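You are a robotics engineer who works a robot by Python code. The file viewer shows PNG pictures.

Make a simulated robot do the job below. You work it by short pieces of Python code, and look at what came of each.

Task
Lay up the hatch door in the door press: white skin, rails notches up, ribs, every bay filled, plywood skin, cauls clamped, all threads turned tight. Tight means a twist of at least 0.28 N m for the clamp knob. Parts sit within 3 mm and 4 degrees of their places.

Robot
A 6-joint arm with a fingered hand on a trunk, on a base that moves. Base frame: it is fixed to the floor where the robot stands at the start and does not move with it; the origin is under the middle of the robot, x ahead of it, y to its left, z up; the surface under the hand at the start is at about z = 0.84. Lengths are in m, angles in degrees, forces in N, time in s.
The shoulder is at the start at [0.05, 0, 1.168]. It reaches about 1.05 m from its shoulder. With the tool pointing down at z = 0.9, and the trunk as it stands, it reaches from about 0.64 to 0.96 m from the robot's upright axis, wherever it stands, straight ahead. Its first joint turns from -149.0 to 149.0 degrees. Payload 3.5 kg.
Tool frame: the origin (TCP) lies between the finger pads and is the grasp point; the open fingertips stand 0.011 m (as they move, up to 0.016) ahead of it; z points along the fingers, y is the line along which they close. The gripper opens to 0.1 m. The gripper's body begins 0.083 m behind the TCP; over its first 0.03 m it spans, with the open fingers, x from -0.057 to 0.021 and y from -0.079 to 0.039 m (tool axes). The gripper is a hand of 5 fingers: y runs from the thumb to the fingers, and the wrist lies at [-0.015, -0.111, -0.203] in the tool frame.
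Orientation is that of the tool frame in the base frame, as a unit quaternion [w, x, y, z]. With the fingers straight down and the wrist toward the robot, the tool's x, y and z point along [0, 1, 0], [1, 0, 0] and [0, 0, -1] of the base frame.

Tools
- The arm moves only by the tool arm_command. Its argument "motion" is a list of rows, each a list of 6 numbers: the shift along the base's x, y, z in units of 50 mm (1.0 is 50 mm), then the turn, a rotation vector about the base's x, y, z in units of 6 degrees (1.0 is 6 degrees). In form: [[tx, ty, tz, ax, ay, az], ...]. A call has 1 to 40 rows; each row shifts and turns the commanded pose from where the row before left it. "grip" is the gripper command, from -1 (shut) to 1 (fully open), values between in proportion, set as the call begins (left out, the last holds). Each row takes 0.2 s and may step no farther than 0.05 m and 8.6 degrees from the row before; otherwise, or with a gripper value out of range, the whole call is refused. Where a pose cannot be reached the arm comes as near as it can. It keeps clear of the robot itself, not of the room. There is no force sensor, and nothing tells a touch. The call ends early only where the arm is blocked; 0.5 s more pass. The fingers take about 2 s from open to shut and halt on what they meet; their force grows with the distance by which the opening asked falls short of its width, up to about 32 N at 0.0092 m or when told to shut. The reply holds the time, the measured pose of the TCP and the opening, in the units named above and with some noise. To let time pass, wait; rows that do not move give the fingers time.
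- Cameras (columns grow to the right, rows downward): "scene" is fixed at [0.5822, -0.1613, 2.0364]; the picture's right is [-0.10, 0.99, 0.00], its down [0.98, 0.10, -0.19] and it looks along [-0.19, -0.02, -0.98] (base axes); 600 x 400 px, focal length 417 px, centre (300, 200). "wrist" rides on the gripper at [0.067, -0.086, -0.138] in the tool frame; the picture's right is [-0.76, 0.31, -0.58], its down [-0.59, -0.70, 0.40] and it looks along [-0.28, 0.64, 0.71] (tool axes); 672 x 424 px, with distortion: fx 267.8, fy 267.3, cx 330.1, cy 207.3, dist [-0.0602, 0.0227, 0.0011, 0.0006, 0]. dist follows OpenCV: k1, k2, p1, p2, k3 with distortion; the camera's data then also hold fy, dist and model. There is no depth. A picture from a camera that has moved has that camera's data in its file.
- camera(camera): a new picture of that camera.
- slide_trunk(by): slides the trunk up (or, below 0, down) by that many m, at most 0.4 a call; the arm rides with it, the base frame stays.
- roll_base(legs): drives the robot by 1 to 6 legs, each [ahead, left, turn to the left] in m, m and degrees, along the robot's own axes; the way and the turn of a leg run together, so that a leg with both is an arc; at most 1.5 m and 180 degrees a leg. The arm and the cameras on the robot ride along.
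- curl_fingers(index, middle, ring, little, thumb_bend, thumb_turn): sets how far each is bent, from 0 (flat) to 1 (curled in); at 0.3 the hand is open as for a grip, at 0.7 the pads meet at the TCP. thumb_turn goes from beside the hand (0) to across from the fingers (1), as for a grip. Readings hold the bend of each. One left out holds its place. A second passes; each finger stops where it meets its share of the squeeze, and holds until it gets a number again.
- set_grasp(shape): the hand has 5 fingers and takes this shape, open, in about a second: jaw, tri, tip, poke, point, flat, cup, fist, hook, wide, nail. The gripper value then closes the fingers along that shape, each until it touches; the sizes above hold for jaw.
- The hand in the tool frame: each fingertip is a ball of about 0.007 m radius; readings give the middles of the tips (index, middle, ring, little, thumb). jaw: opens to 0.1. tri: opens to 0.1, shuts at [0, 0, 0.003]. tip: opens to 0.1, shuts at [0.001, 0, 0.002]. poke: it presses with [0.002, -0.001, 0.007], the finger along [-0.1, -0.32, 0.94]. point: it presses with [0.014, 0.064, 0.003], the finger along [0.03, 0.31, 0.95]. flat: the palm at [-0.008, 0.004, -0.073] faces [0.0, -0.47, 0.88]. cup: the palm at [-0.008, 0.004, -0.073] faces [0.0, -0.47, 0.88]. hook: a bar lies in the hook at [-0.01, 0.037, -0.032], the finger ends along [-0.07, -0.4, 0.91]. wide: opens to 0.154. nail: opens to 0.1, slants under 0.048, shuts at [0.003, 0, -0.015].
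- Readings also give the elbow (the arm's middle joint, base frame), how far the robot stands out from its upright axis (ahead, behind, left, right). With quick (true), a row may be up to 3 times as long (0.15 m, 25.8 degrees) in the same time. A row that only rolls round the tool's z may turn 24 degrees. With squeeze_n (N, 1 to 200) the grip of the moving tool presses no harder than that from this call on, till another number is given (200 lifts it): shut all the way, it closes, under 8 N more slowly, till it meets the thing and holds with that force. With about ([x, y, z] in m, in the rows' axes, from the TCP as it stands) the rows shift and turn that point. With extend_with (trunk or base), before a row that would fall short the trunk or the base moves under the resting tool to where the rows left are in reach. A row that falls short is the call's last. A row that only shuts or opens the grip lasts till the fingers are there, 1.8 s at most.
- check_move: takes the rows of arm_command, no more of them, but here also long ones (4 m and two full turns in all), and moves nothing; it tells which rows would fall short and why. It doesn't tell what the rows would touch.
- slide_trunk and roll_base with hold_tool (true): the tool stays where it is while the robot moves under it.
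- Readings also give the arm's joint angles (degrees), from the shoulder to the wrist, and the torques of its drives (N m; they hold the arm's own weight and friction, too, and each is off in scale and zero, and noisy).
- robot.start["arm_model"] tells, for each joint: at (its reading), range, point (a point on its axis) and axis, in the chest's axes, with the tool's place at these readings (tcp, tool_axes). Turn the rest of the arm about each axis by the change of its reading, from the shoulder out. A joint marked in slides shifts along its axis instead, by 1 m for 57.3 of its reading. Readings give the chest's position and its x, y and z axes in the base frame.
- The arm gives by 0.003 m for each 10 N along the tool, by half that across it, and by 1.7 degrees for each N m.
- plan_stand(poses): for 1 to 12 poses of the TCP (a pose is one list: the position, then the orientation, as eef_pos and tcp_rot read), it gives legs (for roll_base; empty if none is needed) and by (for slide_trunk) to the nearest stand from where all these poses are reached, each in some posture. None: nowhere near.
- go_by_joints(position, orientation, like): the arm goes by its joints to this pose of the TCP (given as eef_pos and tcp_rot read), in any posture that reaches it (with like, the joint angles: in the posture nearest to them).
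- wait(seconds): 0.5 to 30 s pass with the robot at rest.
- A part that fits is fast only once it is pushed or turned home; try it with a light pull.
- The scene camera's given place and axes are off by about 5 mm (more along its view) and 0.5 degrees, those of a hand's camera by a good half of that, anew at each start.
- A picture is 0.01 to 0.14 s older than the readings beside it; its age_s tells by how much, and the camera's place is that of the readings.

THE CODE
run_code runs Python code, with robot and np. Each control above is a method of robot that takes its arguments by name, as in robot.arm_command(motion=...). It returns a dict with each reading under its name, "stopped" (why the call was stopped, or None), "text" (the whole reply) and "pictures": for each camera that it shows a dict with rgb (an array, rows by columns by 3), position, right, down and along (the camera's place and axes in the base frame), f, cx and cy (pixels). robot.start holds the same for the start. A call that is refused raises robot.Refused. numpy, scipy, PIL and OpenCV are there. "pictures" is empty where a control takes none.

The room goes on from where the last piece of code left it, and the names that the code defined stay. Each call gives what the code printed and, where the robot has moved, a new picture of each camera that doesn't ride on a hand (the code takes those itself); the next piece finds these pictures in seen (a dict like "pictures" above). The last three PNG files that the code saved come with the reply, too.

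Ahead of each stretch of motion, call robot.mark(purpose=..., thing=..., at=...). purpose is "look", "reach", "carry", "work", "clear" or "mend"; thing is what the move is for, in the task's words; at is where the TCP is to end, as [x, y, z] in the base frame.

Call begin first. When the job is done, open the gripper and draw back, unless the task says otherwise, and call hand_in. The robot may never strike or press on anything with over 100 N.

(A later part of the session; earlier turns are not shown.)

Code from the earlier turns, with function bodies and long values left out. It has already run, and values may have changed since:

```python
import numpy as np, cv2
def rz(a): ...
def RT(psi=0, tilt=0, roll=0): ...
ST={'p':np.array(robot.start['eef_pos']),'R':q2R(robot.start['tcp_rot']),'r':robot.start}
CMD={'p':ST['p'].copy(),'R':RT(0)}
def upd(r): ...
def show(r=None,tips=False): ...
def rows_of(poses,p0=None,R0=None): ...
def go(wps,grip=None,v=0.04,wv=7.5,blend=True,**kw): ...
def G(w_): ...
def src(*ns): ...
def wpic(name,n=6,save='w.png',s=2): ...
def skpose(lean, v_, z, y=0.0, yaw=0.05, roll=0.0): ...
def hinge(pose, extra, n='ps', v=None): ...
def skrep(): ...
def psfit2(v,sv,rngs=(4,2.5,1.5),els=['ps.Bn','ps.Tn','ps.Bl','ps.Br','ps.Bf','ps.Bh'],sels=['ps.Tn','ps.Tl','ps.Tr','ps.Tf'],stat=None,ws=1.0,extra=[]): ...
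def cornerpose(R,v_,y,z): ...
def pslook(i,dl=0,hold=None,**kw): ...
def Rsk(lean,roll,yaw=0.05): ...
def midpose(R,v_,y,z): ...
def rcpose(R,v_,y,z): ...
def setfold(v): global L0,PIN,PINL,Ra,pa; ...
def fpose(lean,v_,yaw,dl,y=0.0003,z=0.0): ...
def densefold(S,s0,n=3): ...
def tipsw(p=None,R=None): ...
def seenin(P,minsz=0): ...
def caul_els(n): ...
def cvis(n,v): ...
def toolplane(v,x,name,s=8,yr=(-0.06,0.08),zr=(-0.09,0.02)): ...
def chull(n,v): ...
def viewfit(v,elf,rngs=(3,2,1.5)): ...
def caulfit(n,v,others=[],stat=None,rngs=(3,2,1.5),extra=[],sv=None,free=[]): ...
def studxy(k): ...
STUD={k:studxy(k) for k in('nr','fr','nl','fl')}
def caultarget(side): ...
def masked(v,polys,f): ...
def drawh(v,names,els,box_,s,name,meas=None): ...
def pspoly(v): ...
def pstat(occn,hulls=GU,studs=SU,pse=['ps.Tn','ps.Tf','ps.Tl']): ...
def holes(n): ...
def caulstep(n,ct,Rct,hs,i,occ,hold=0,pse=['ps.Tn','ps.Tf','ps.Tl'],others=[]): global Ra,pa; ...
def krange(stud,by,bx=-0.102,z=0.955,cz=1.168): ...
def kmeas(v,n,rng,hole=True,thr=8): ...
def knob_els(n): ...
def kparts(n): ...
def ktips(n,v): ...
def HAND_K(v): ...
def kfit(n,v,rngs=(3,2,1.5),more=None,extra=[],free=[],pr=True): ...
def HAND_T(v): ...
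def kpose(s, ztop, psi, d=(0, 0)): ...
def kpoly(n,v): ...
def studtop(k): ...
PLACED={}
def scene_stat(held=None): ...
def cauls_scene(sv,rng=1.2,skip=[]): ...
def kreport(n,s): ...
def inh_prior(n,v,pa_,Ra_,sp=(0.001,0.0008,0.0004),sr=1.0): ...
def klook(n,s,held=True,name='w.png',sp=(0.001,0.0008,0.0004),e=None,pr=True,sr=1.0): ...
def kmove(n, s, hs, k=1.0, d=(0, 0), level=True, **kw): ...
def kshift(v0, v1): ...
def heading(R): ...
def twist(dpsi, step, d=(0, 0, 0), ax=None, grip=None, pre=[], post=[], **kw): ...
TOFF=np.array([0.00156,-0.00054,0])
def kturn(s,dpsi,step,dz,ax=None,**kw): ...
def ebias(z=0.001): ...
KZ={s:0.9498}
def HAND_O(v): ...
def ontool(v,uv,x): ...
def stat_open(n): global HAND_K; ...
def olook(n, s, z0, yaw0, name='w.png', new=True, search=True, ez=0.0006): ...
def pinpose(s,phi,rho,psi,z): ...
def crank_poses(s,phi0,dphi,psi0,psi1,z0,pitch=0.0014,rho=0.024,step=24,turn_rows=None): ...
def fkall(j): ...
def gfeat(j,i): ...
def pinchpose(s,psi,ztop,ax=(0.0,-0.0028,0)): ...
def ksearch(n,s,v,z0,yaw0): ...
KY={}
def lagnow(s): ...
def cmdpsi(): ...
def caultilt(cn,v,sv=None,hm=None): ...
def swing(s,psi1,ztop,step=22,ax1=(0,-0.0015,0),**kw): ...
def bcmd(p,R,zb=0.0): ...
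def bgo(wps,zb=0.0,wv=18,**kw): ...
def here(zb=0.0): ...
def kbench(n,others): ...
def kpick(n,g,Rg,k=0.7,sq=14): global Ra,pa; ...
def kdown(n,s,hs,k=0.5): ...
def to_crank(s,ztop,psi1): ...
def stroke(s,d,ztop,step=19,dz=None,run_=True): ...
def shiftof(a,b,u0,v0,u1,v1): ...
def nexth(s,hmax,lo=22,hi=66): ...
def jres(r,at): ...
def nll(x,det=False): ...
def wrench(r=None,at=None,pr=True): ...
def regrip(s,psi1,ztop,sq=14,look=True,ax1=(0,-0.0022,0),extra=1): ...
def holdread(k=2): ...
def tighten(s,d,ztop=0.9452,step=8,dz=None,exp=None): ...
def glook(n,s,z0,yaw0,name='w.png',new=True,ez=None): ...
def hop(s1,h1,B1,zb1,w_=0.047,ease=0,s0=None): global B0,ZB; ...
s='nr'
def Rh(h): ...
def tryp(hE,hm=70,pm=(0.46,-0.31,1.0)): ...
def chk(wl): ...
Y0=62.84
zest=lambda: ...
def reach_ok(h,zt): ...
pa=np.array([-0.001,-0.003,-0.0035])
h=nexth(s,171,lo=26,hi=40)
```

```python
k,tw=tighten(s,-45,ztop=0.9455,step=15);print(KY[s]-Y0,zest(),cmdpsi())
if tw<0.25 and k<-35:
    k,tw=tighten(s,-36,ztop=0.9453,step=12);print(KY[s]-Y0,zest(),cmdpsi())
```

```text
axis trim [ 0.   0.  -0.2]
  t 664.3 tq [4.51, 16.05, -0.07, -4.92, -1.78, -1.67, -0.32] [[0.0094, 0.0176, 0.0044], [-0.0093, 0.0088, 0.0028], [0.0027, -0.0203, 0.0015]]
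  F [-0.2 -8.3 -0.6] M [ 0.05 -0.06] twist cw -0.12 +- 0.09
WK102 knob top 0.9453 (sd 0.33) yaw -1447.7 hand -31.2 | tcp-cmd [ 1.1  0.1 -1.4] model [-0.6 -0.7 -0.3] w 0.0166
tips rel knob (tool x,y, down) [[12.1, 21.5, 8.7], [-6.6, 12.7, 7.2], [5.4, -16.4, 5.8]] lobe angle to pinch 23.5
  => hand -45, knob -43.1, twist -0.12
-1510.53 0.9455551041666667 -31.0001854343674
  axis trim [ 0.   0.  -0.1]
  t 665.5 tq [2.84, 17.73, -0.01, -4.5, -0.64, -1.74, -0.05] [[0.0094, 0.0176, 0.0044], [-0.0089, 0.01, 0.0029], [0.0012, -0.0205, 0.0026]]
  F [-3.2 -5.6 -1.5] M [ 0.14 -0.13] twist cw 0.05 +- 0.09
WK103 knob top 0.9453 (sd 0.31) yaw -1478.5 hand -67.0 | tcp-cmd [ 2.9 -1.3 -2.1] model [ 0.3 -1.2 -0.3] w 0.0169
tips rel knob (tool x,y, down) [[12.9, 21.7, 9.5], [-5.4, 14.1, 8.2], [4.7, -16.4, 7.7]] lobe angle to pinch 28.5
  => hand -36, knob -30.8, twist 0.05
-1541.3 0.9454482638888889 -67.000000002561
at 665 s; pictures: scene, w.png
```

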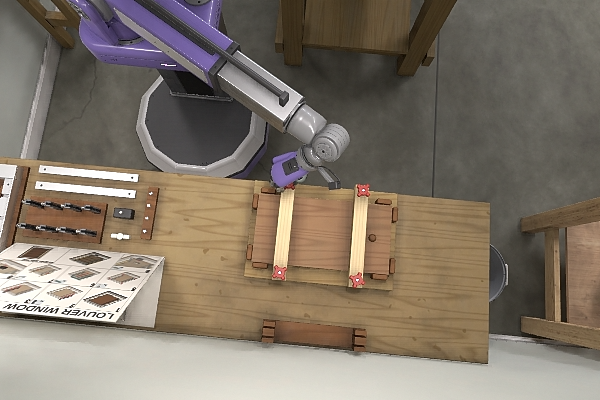

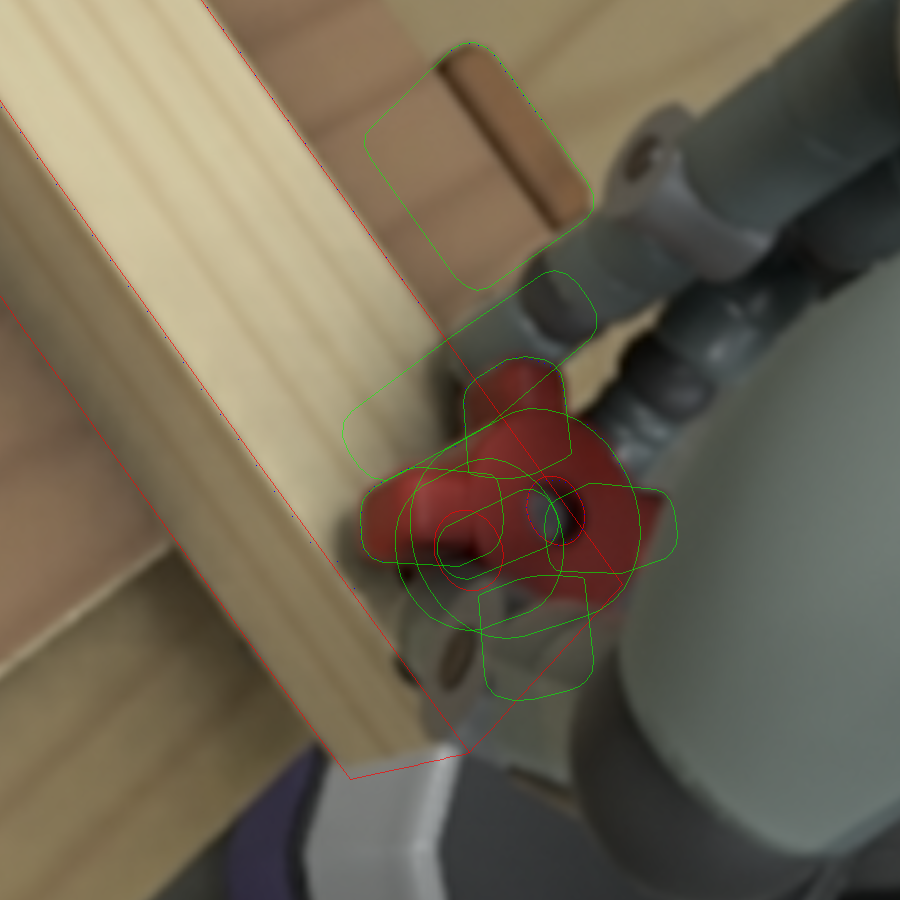

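```python
ZB=-0.0012
h=nexth(s,125,lo=26,hi=40);print('== h',h,'z',round(zest(),4))
regrip(s,h,0.9453,sq=28,extra=2)
k,tw=tighten(s,-40,ztop=0.9452,step=10);print(KY[s]-Y0,zest(),cmdpsi())
```

```text
== h 115.0 z 0.9454
WK104 knob top 0.9467 (sd 0.31) yaw -1479.9 hand 115.0 | tcp-cmd [-0.4 -3.3 -0.1] model [-2.1 -3.4 -1.2] w 0.0496
tips rel knob (tool x,y, down) [[6.1, 33.2, 7.1], [-9.5, 32.8, 6.8], [-2.1, -31.3, 6.7]] lobe angle to pinch 25.1
  pinch t 671.1 w 0.0302 [[0.0086, 0.0217, 0.0044], [-0.009, 0.0145, 0.0042], [0.0001, -0.0283, 0.0025]]
  F [ 3.2 -1.6  0.7] M [0.04 0.07] twist cw -0.04 +- 0.09
  axis trim [-1.2  0.3 -0.1]
  t 672.4 tq [5.82, 16.18, -0.13, -0.57, -0.68, 1.27, -0.06] [[0.0066, 0.0154, 0.0042], [-0.0061, 0.013, 0.0036], [-0.0019, -0.0206, 0.0015]]
  F [ 5.2 -4.5 -0.6] M [ 0.08 -0.01] twist cw 0.35 +- 0.10
WK105 knob top 0.9452 (sd 0.29) yaw -1500.7 hand 75.3 | tcp-cmd [-2.6 -0.8 -2.2] model [-2.5 -2.4 -1.2] w 0.017
tips rel knob (tool x,y, down) [[8.0, 19.8, 8.7], [-4.7, 17.4, 8.2], [-0.5, -16.2, 6.1]] lobe angle to pinch 44.0
  => hand -40, knob -20.8, twist 0.35
-1563.54 0.9453710416666666 74.99937945880433
at 672 s; pictures: scene, a.png, w.png
```

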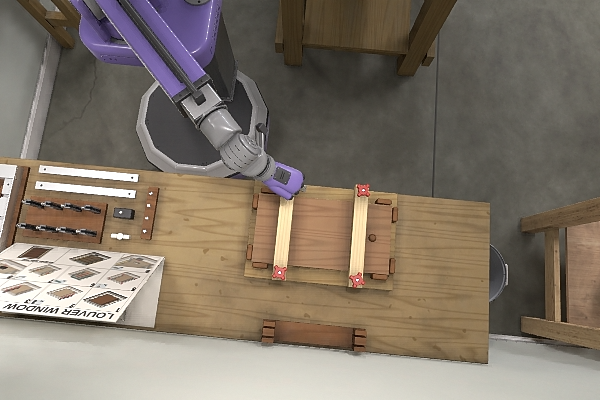

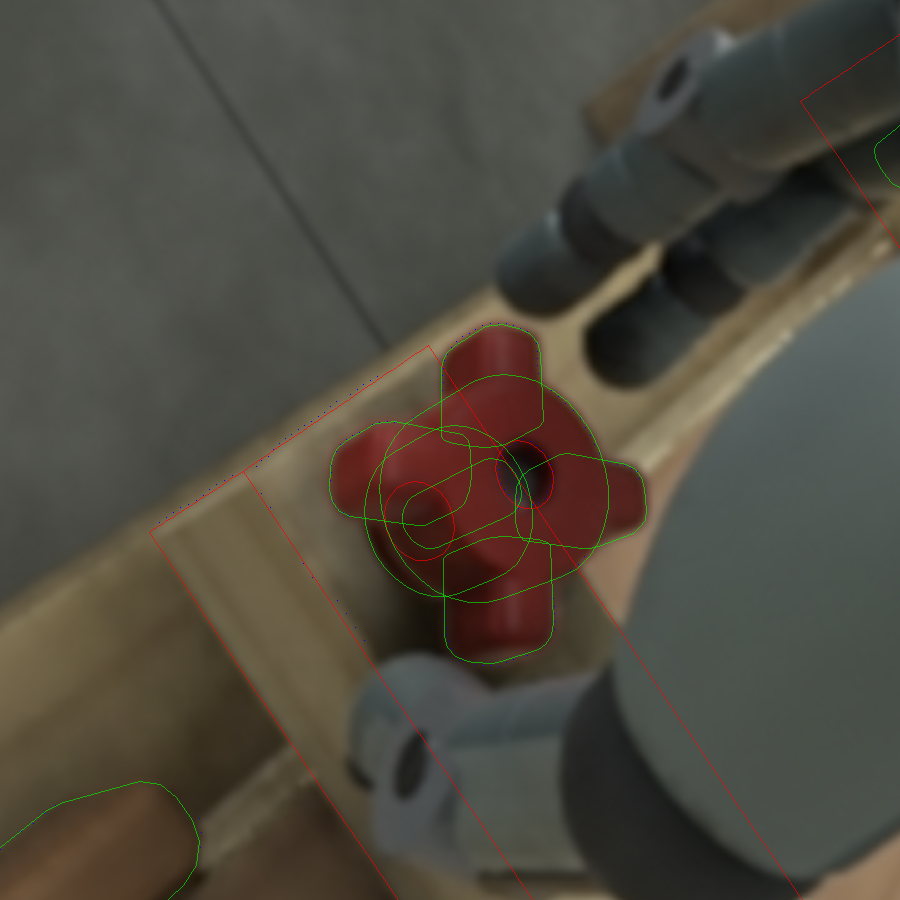

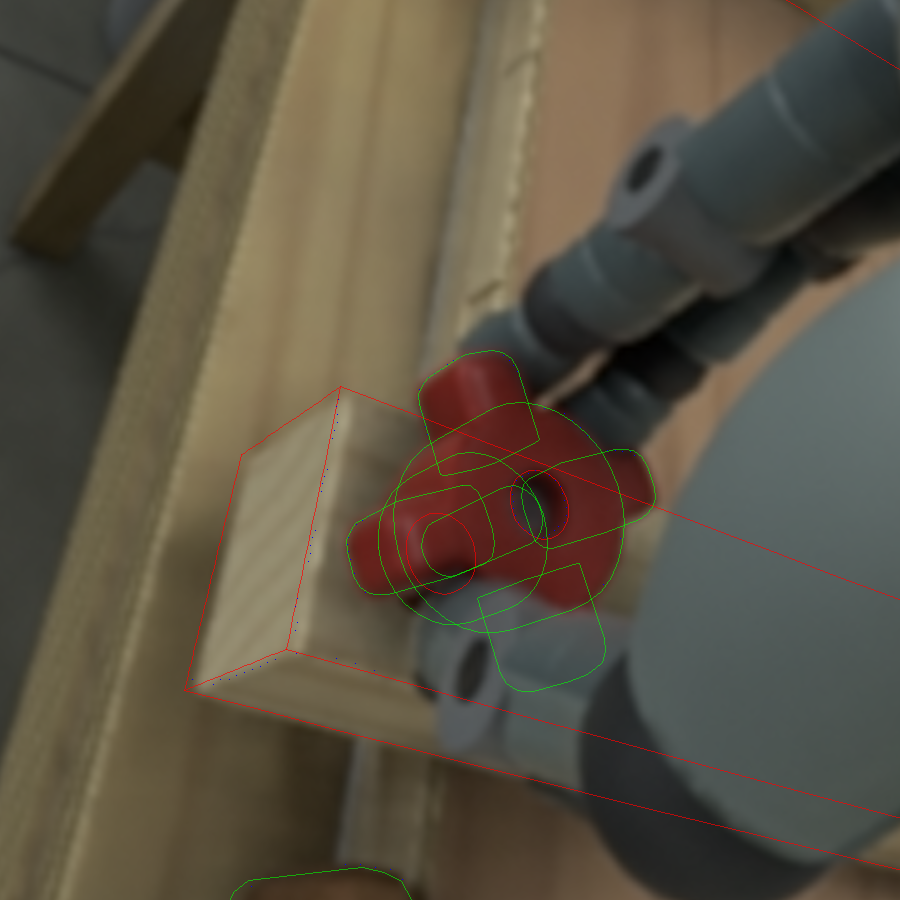

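```python
k,tw=tighten(s,-20,ztop=0.9452,step=7);print(KY[s]-Y0,zest(),cmdpsi())
```

```text
axis trim [ 0.   0.  -0.1]
  t 673.5 tq [5.96, 15.18, -0.03, -2.66, -1.21, 0.57, -0.04] [[0.0066, 0.0154, 0.0042], [-0.0061, 0.013, 0.0036], [-0.0014, -0.0206, 0.0017]]
  F [ 3.4 -7.2 -0.1] M [ 0.08 -0.04] twist cw 0.41 +- 0.11
WK106 knob top 0.9447 (sd 0.23) yaw -1521.4 hand 55.5 | tcp-cmd [-2.9 -0.7 -1.4] model [-2.5 -1.8 -1.2] w 0.017
tips rel knob (tool x,y, down) [[8.3, 19.0, 7.5], [-4.4, 16.6, 6.9], [0.3, -17.0, 5.1]] lobe angle to pinch 43.1
  => hand -20, knob -20.7, twist 0.41
-1584.23 0.9452992013888889 54.99932284703129
at 674 s; pictures: scene, w.png
```

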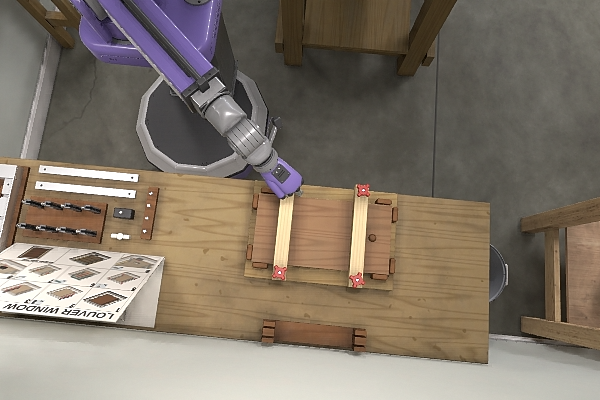

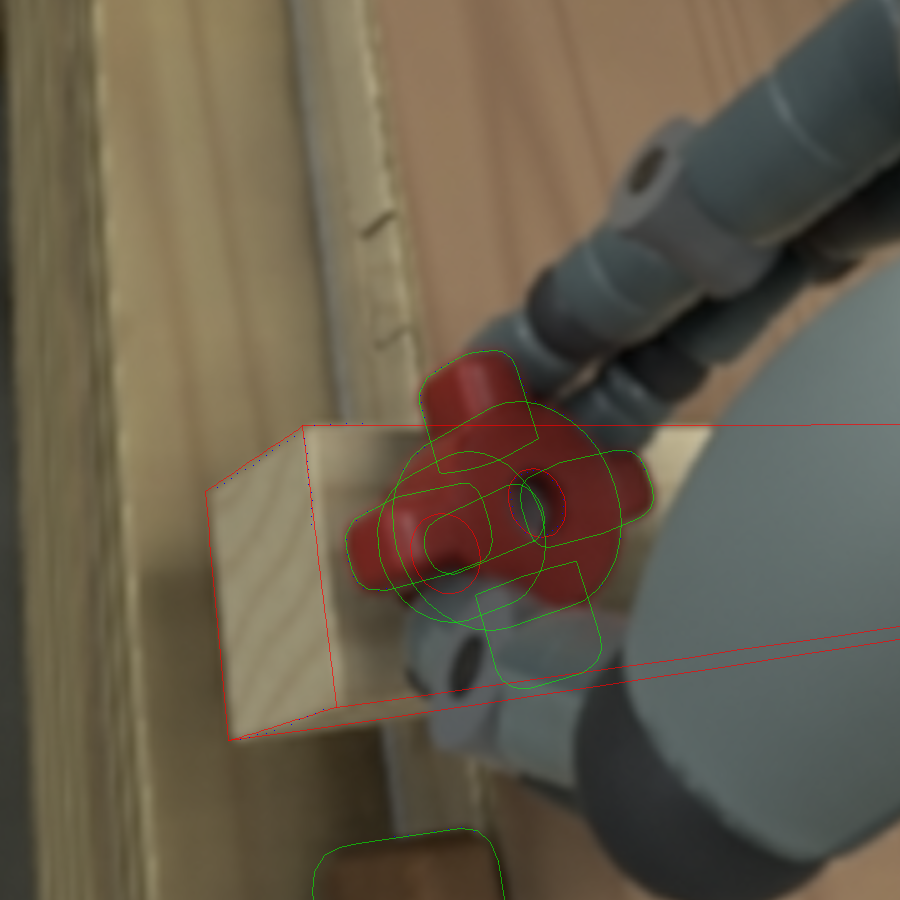

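```python
for i in range(2):
    k,tw=tighten(s,-22,ztop=0.9451,step=7.5);print(KY[s]-Y0,zest(),cmdpsi())
    if tw>0.6 or k>-12: break
```

```text
axis trim [ 0.   0.  -0.1]
  t 674.6 tq [8.11, 12.9, 0.16, -5.18, -2.7, -1.53, -0.1] [[0.0071, 0.0152, 0.0043], [-0.0084, 0.0133, 0.0037], [0.002, -0.0215, 0.0018]]
  F [  4.4 -13.4  -3.1] M [ 0.01 -0.05] twist cw 0.70 +- 0.11
WK107 knob top 0.9446 (sd 0.26) yaw -1537.8 hand 33.9 | tcp-cmd [-2.4  1.3 -1.4] model [-2.2 -1.3 -1.2] w 0.0177
tips rel knob (tool x,y, down) [[10.3, 19.5, 7.6], [-5.2, 17.6, 7.2], [5.1, -17.2, 5.0]] lobe angle to pinch 48.2
  => hand -22, knob -16.4, twist 0.70
-1600.6699999999998 0.9452421180555556 32.99938439482634
at 675 s; pictures: scene, w.png
```

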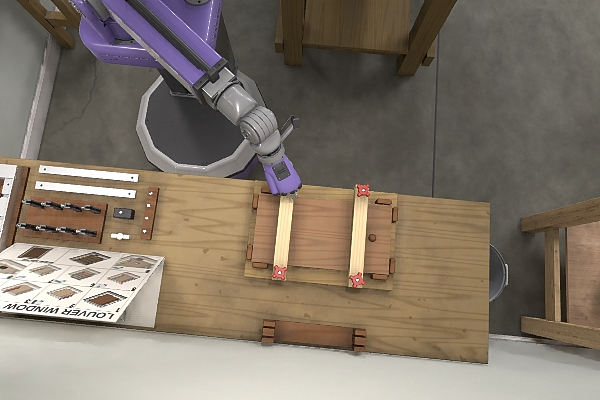

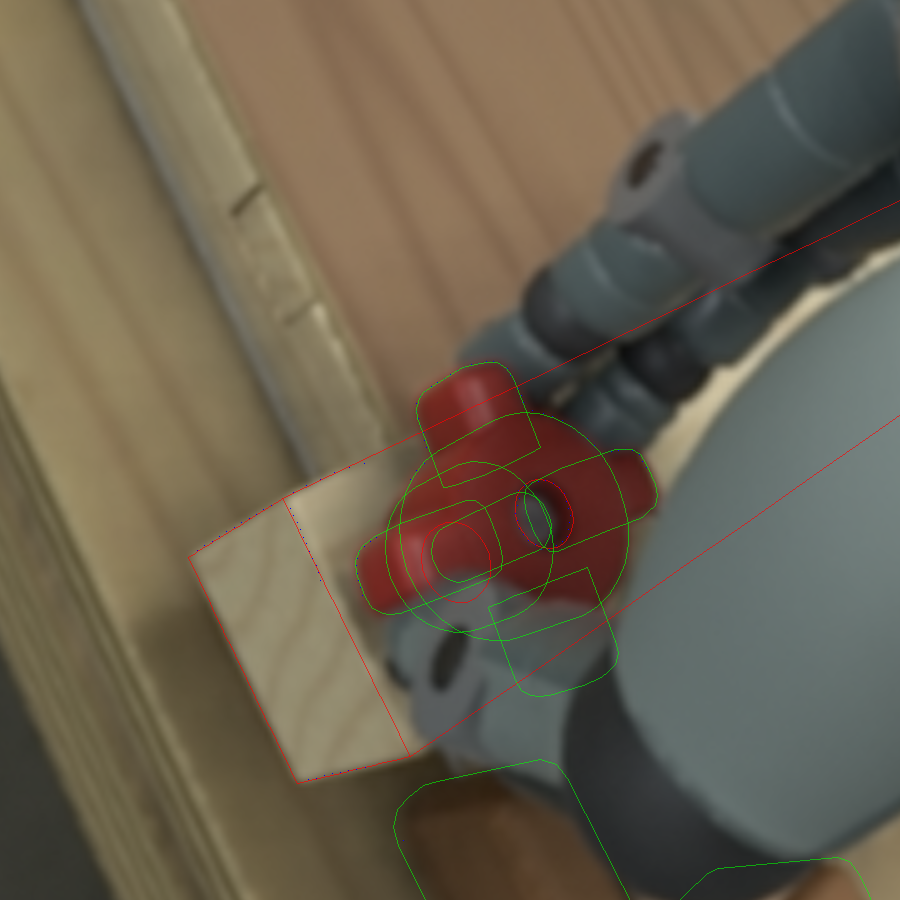

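```python
k,tw=tighten(s,-8,ztop=0.9451,step=4);print(KY[s]-Y0,zest(),cmdpsi());print(KY)
```

```text
axis trim [ 0.  0. -0.]
  t 675.7 tq [7.98, 13.42, 0.09, -4.96, -2.59, -1.53, 0.15] [[0.0077, 0.0138, 0.0034], [-0.0084, 0.0133, 0.0037], [-0.0002, -0.0211, 0.002]]
  F [  4.4 -12.2  -2. ] M [ 0.06 -0.05] twist cw 0.89 +- 0.10
WK108 knob top 0.9450 (sd 0.29) yaw -1542.9 hand 26.0 | tcp-cmd [-1.9  1.6 -1.4] model [-2.  -1.1 -1.2] w 0.0177
tips rel knob (tool x,y, down) [[11.3, 18.4, 7.1], [-4.8, 17.9, 7.6], [3.4, -16.5, 5.8]] lobe angle to pinch 51.1
  => hand -8, knob -5.1, twist 0.89
-1605.76 0.9452244444444444 24.999429965381232
{'fr': np.float64(-51.81), 'fl': np.float64(-560.67), 'nl': np.float64(-1747.44), 'nr': np.float64(-1542.92)}
at 676 s; pictures: scene, w.png
```

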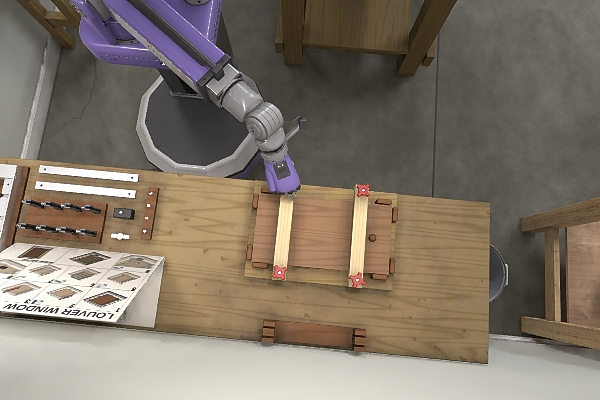

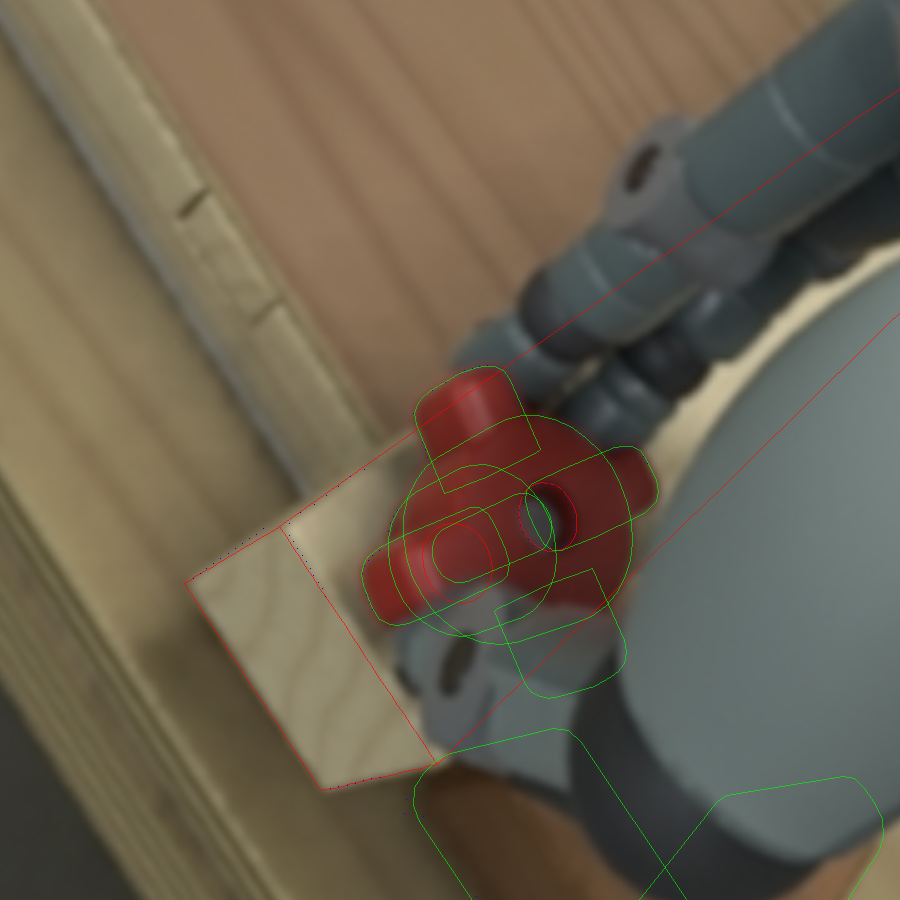

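```python
KZ['nr']=0.9451
s='fr';n=PLACED[s];h=nexth(s,122,lo=26,hi=40);print(h)
hop(s,h,(-0.0015,-0.0022,0.),-0.0005,w_=0.05,ease=4)
glook(n,s,KZ[s],KY[s],name='a.png')
```

```text
102.0
open 0.0523
t 680.9 p [0.5688, -0.2082, 0.9405] err mm [-2.  -0.6 -2.2] deg [-0.2   0.36  0.23] w 0.0504 stop None
  j [-28.9, 88.3, 0.0, 15.5, 36.1, -78.9, -77.5] tq [2.5, 23.04, -0.14, -0.77, 1.26, 0.2, -0.13] base [-0.102, -0.6741, -0.4] chest z 1.1675
  F [-0.1 -0.2 -0.6] M [ 0.1  -0.06] twist cw -0.02 +- 0.09
WK109 knob top 0.9459 (sd 0.24) yaw -52.1 hand 101.8 | tcp-cmd [-2.  -3.4 -1.2] model [-2.9 -3.  -0.5] w 0.0504
tips rel knob (tool x,y, down) [[7.3, 33.1, 7.6], [-10.0, 33.5, 8.8], [-0.8, -32.2, 7.6]] lobe angle to pinch 26.1
at 681 s; pictures: scene, a.png
```

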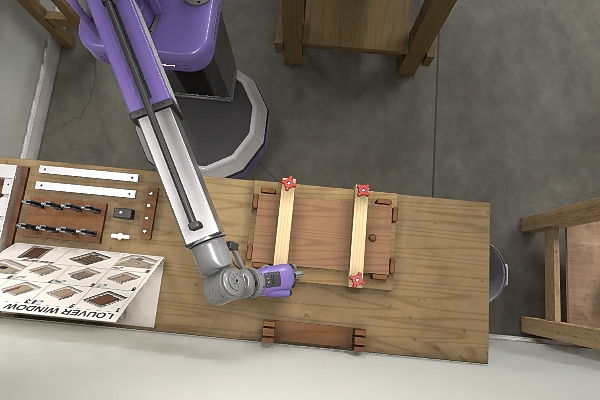

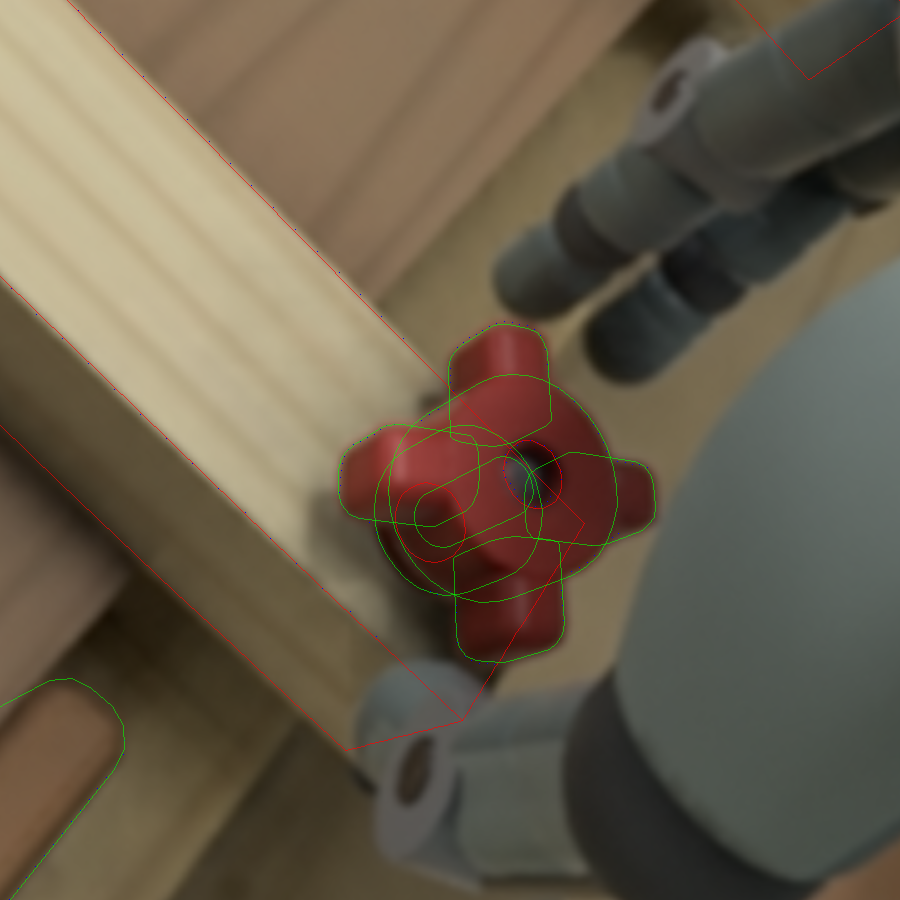

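```python
Yf=KY[s]
robot.mark(purpose='work',thing='clamp knob',at=[float(STUD[s][0]),float(STUD[s][1]),0.942])
r=robot.arm_command(motion=[[0.]*6]*3,grip=-1,squeeze_n=28);upd(r);print(r['gripper_width'],[r['fingertips'][i] for i in(0,1,4)]);wrench()
k,tw=tighten(s,-45,ztop=0.9455,step=12);print(KY[s]-Yf,cmdpsi())
```

```text
0.0253 [[0.0093, 0.0209, 0.0047], [-0.0054, 0.0118, 0.0036], [0.005, -0.0196, 0.0012]]
  F [ 3.3 -3.2  2.2] M [-0.02  0.07] twist cw -0.08 +- 0.09
  axis trim [-1.2  1.  -0.2]
  t 683.9 tq [7.42, 25.27, -0.22, 2.83, -1.05, 2.84, -0.16] [[0.009, 0.0197, 0.0035], [-0.0106, 0.0121, 0.0019], [0.0016, -0.0196, 0.0012]]
  F [ 9.8 -3.4  2.8] M [-0.05 -0.05] twist cw 0.32 +- 0.10
WK110 knob top 0.9464 (sd 0.25) yaw -94.6 hand 57.2 | tcp-cmd [-4.7 -1.  -1.1] model [-3.1 -1.8 -0.5] w 0.0227
tips rel knob (tool x,y, down) [[11.7, 22.5, 8.3], [-8.0, 14.9, 6.9], [4.2, -16.8, 6.2]] lobe angle to pinch 28.2
  => hand -45, knob -42.5, twist 0.32
-42.49000000000001 57.000283593132714
at 684 s; pictures: scene, w.png
```

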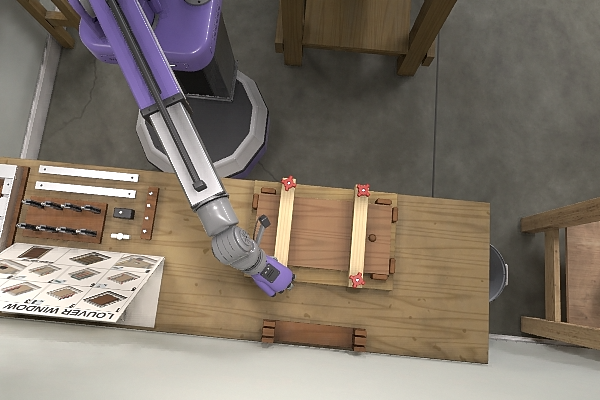

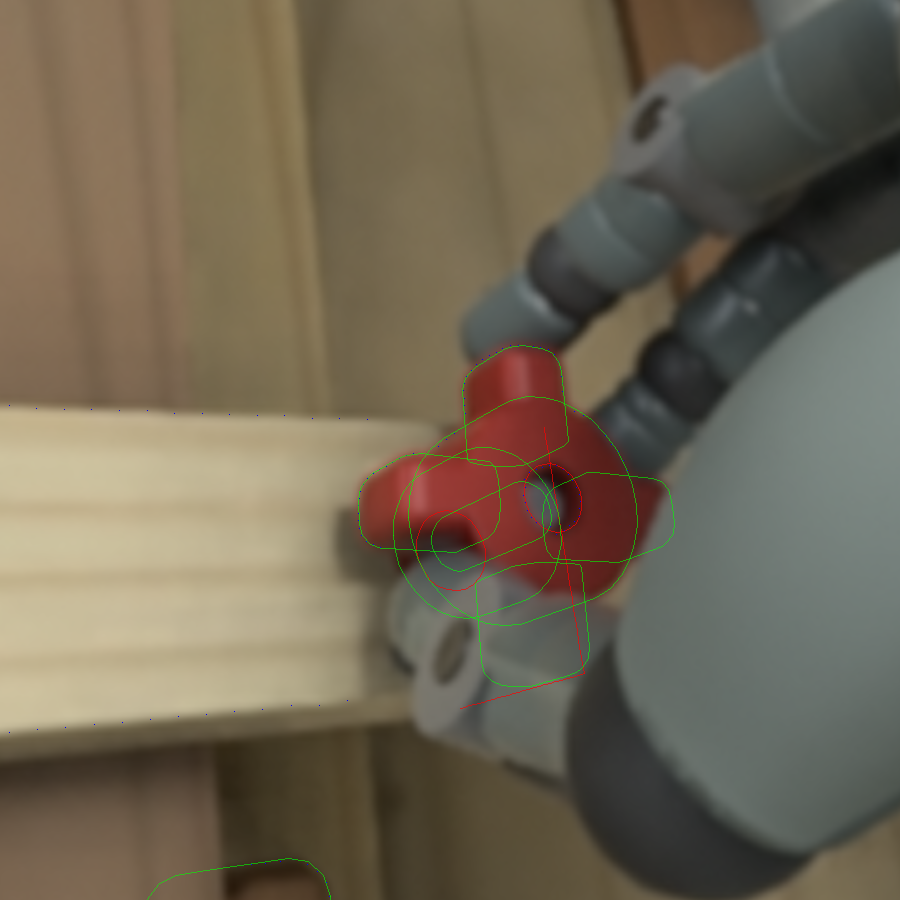

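```python
for i in range(4):
    k,tw=tighten(s,-25,ztop=0.9453,step=8.4);print(KY[s]-Yf,cmdpsi())
    if tw>0.6 or k>-12: break
```

```text
axis trim [ 0.   0.  -0.1]
  t 685.0 tq [9.53, 22.85, 0.04, -1.61, -2.5, 0.99, -0.2] [[0.0105, 0.019, 0.0037], [-0.0112, 0.012, 0.0034], [-0.0003, -0.0199, 0.0014]]
  F [  6.  -10.5   2.6] M [ 0.05 -0.05] twist cw 0.37 +- 0.11
WK111 knob top 0.9463 (sd 0.25) yaw -114.9 hand 32.6 | tcp-cmd [-4.2  1.2 -1.2] model [-2.8 -1.2 -0.5] w 0.0226
tips rel knob (tool x,y, down) [[14.1, 22.0, 8.6], [-7.6, 15.0, 8.5], [3.3, -17.0, 6.7]] lobe angle to pinch 32.5
  => hand -25, knob -20.4, twist 0.37
-62.849999999999994 32.000437412749655
  axis trim [ 0.   0.  -0.1]
  t 686.0 tq [10.86, 21.43, -0.1, -6.5, -3.68, -1.9, -0.16] [[0.0075, 0.0189, 0.0032], [-0.011, 0.0131, 0.0027], [0.0026, -0.0191, 0.0006]]
  F [  1.  -17.    2.9] M [-0.01 -0.1 ] twist cw 0.68 +- 0.10
WK112 knob top 0.9462 (sd 0.25) yaw -134.7 hand 7.6 | tcp-cmd [-0.9  3.2 -3. ] model [-2.2 -0.7 -0.5] w 0.0228
tips rel knob (tool x,y, down) [[12.1, 23.5, 9.9], [-6.4, 17.7, 9.5], [7.2, -14.6, 7.5]] lobe angle to pinch 37.7
  => hand -25, knob -19.8, twist 0.68
-82.66999999999999 7.000486120323041
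at 686 s; pictures: scene, w.png
```

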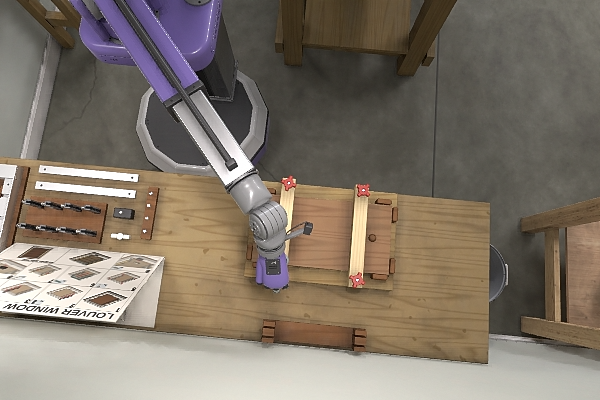

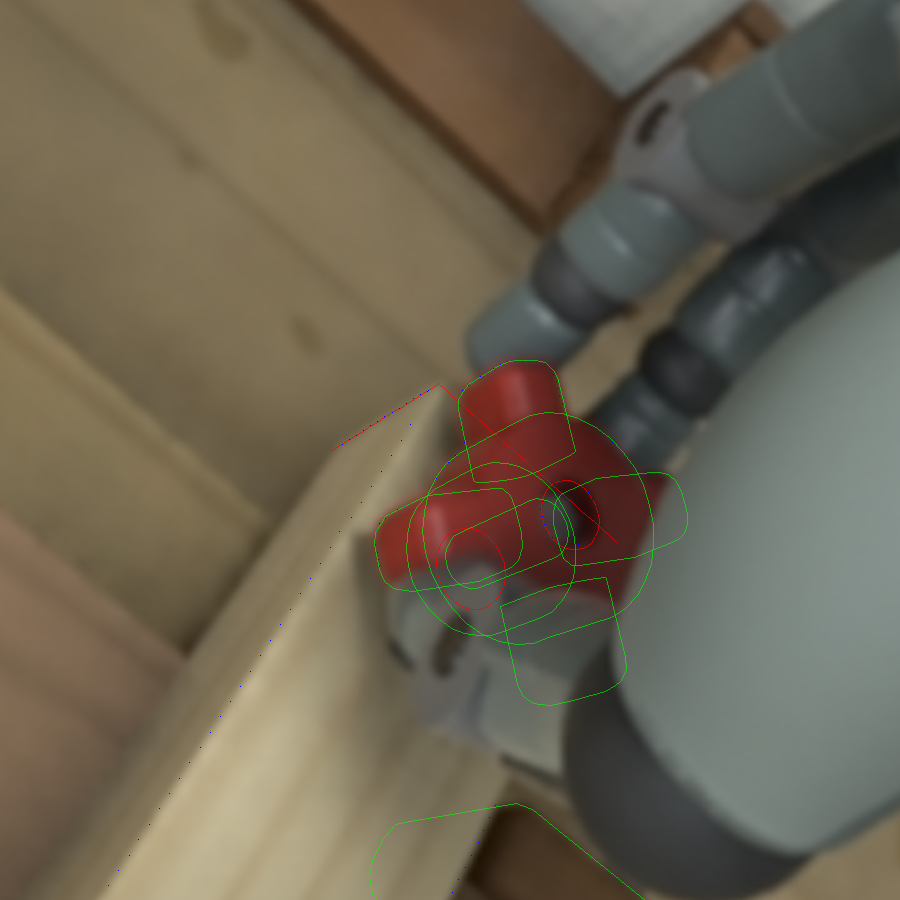

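```python
k,tw=tighten(s,-12,ztop=0.9454,step=4);print(KY[s]-Yf,cmdpsi())
```

```text
axis trim [ 0.  0. -0.]
  t 687.0 tq [10.48, 20.92, 0.06, -8.29, -3.61, -3.03, -0.1] [[0.0079, 0.0181, 0.0032], [-0.011, 0.0131, 0.0027], [0.0009, -0.0191, 0.0013]]
  F [ -1.9 -18.2   2.8] M [-0.02 -0.09] twist cw 0.79 +- 0.10
WK113 knob top 0.9452 (sd 0.24) yaw -143.0 hand -3.9 | tcp-cmd [-0.2  4.  -3.4] model [-1.9 -0.6 -0.5] w 0.0223
tips rel knob (tool x,y, down) [[13.5, 22.3, 9.2], [-5.4, 17.3, 9.0], [6.5, -14.9, 7.6]] lobe angle to pinch 40.8
  => hand -12, knob -8.3, twist 0.79
-90.97 -4.999549286249701
at 687 s; pictures: scene, w.png
```

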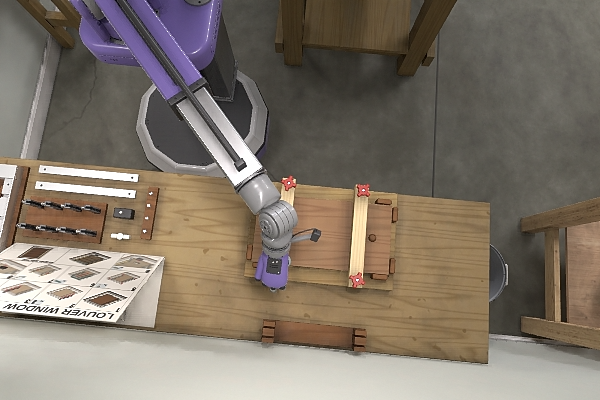

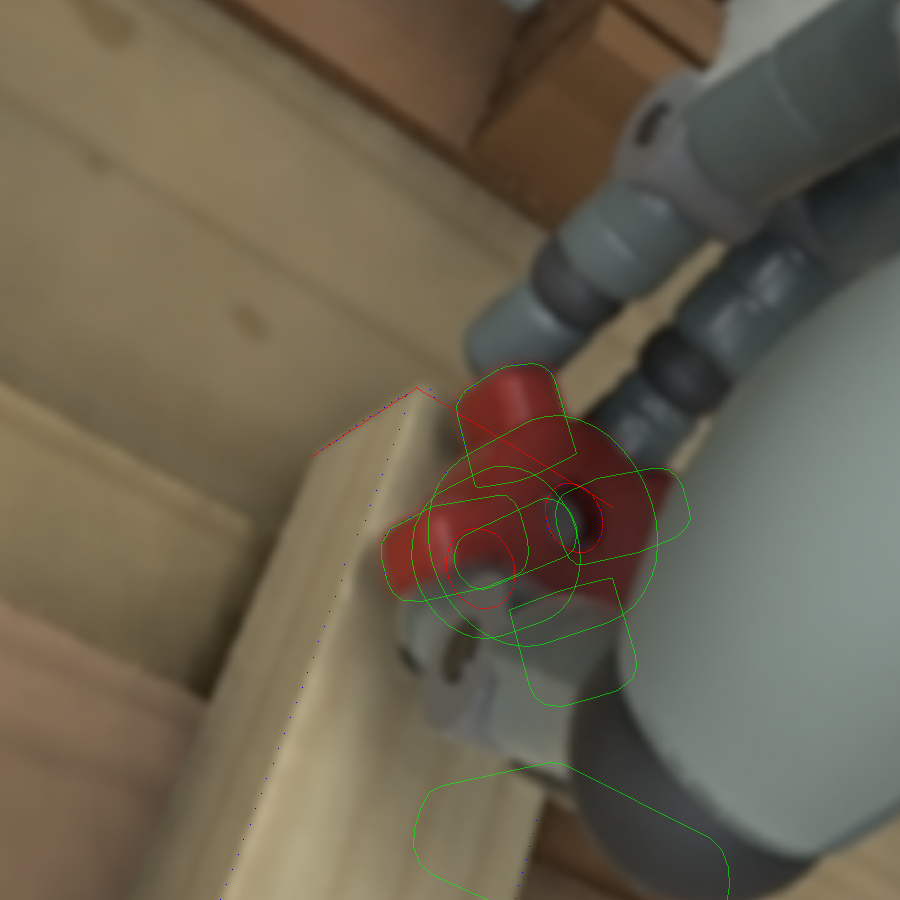

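```python
KZ['fr']=0.9453
pe=np.array([0.42,-0.42,1.09])
robot.mark(purpose='clear',thing='clamp knob',at=[float(x) for x in pe])
twist(4,12,ax=pa+TOFF,grip=G(0.052),hold=3,quiet=True);print('open',ST['r']['gripper_width']);wrench()
glook(n,s,KZ[s],KY[s],name='a.png')
go([(CMD['p']+[0,0,0.035],CMD['R'],0.014)],quiet=True)
bgo([(np.array([0.54,-0.26,1.03]),RT(10),0.035),(pe,RT(55),0.04)],wv=8.3,grip=1.0);show(tips=True);wrench()
wpic('FIN1',save='w.png')
```

```text
open 0.0576
  F [-0.2  0.3 -0.7] M [-0.09 -0.05] twist cw 0.11 +- 0.10
WK114 knob top 0.9451 (sd 0.21) yaw -142.6 hand -1.0 | tcp-cmd [-1.  -1.8 -1.2] model [-2.  -0.6 -0.5] w 0.0576
tips rel knob (tool x,y, down) [[8.6, 39.5, 8.2], [-9.2, 37.5, 6.5], [-1.2, -32.0, 6.4]] lobe angle to pinch 38.5
Traceback (most recent call last):
  File "code282", line 7, in <module>
    bgo([(np.array([0.54,-0.26,1.03]),RT(10),0.035),(pe,RT(55),0.04)],wv=8.3,grip=1.0);show(tips=True);wrench()
    ~~~^^^^^^^^^^^^^^^^^^^^^^^^^^^^^^^^^^^^^^^^^^^^^^^^^^^^^^^^^^^^^^^^^^^^^^^^^^^^^^^
  File "code219", line 5, in bgo
    try: return go(w,wv=wv,**kw)
                ~~^^^^^^^^^^^^^^
  File "code7", line 49, in go
    def go(wps,grip=None,v=0.04,wv=7.5,blend=True,**kw): return run(plan(wps,v=v,wv=wv,blend=blend),grip=grip,**kw)
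                                                                ~~~^^^^^^^^^^^^^^^^^^^^^^^^^^^^^^^^^^^^^^^^^^^^^^^^
  File "code70", line 6, in run
    if 'every row is in reach' not in t: raise Short(t)
                                         ^^^^^^^^^^^^^^
Short: would fall short: row 8 (row 8: joint 3 at its end (1 is at the shoulder); short by 0.035 m and 7.0 degrees; the last pose is in reach with the trunk moved by -0.05 m; with extend_with the robot looks for a place from which the rows are in reach)
fingertips at the last pose, as now bent (base frame): [[0.433, -0.387, 1.084], [0.448, -0.398, 1.084], [0.431, -0.447, 1.129], [0.44, -0.452, 1.137], [0.402, -0.448, 1.085]]
at 689 s; pictures: scene, a.png
```

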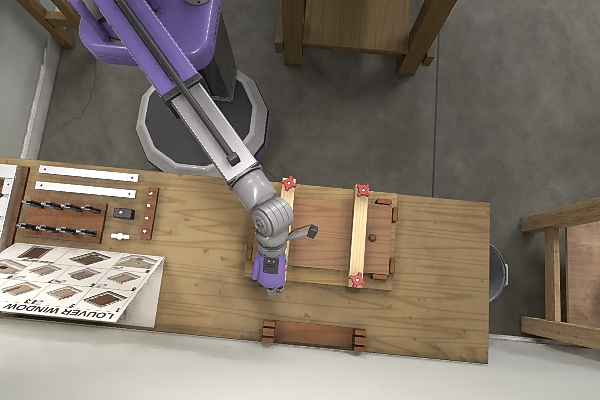

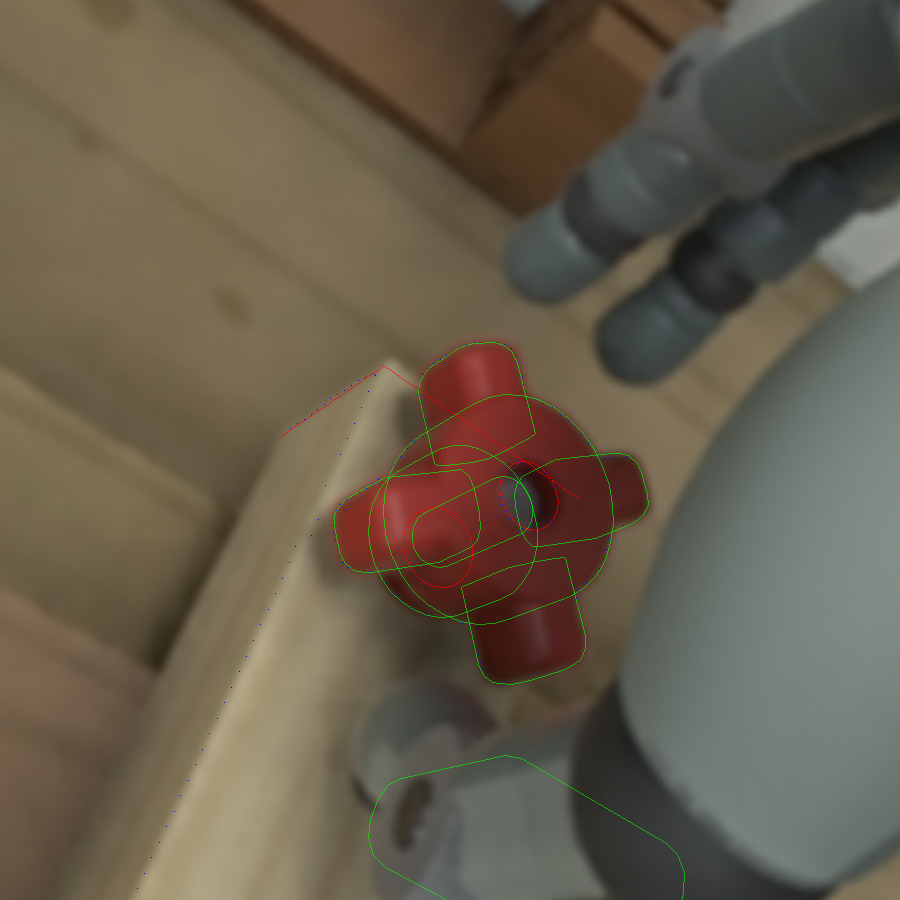

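```python
pe=np.array([0.49,-0.41,1.08])
robot.mark(purpose='clear',thing='clamp knob',at=[float(x) for x in pe])
bgo([(np.array([0.55,-0.26,1.025]),RT(15),0.035),(pe,RT(75),0.04)],wv=8.3,grip=1.0);show(tips=True);wrench()
wpic('FIN1',save='w.png')
```

```text
t 691.7 p [0.4931, -0.4093, 1.0779] err mm [-0.  -1.6 -2.1] deg [0.22 0.08 0.13] w 0.0997 stop None
  j [-16.3, 101.6, 0.0, 4.7, 31.8, -81.7, -58.0] tq [2.13, 17.83, 0.04, 3.92, 1.05, 0.36, -0.02] base [-0.102, -0.6741, -0.4] chest z 1.1666
t 691.7 p [0.4931, -0.4093, 1.0779] err mm [-0.  -1.6 -2.1] deg [0.22 0.08 0.13] w 0.0997 stop None
  j [-16.3, 101.6, 0.0, 4.7, 31.8, -81.7, -58.0] tq [2.13, 17.83, 0.04, 3.92, 1.05, 0.36, -0.02] base [-0.102, -0.6741, -0.4] chest z 1.1666
  tips [[0.0092, 0.055, 0.0003], [-0.0083, 0.0574, 0.0036], [-0.0227, -0.017, -0.0414], [-0.0326, -0.0157, -0.0496], [0.0001, -0.0581, 0.0026]] bend [0.3, 0.3, 0.94, 0.96, 0.28, 0.98]
  F [-0.4  0.   0.1] M [-0.08 -0.02] twist cw 0.04 +- 0.09
at 692 s; pictures: scene, w.png
```

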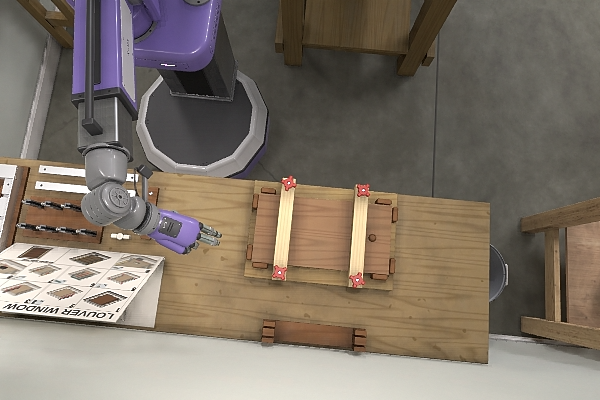

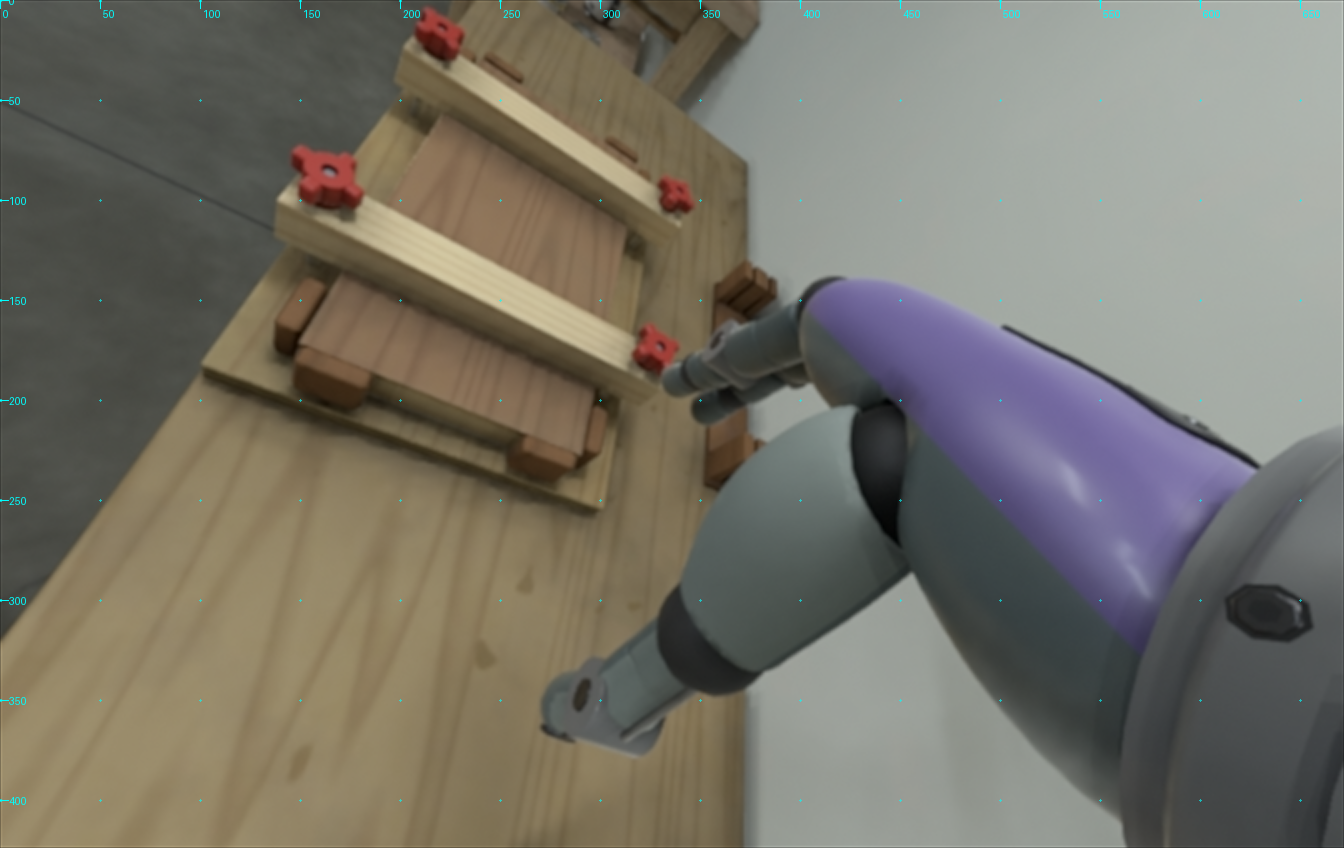

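```python
from PIL import Image
a=robot.start['pictures']['scene']['rgb'];b=np.mean([robot.camera(camera='scene')['pictures']['scene']['rgb'].astype(float) for _ in range(4)],0).astype(np.uint8)
im=np.vstack([a[130:400],b[130:400]]);Image.fromarray(im).resize((1500,1350),Image.BICUBIC).save('a.png')
Image.fromarray(b[165:305,230:410]).resize((1260,980),Image.BICUBIC).save('b.png')
w_=np.mean([robot.camera(camera='wrist')['pictures']['wrist']['rgb'].astype(float) for _ in range(4)],0).astype(np.uint8)
Image.fromarray(w_[0:270,90:370]).resize((1260,1215),Image.BICUBIC).save('w.png')
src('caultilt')
```

```text
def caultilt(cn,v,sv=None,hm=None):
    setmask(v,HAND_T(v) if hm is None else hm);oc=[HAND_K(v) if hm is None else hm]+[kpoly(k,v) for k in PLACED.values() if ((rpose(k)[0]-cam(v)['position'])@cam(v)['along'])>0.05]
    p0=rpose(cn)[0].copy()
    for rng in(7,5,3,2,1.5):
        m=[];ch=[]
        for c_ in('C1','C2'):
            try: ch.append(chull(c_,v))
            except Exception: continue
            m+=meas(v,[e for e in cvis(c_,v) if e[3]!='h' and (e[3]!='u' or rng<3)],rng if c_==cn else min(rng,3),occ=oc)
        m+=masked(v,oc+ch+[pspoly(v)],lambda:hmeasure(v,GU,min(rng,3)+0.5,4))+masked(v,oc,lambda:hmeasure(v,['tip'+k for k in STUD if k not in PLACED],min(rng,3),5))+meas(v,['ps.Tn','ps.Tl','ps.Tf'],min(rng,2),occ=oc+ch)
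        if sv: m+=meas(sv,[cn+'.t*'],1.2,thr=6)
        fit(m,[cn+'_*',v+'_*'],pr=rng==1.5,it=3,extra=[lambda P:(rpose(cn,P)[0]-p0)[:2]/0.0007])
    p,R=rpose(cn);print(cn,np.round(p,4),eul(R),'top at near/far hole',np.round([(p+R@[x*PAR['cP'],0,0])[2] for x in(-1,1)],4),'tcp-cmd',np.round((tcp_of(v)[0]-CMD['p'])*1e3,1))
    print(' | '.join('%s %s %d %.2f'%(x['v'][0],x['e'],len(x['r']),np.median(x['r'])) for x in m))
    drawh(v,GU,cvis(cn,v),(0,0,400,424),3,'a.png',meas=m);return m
at 692 s; pictures: a.png, b.png, w.png
```

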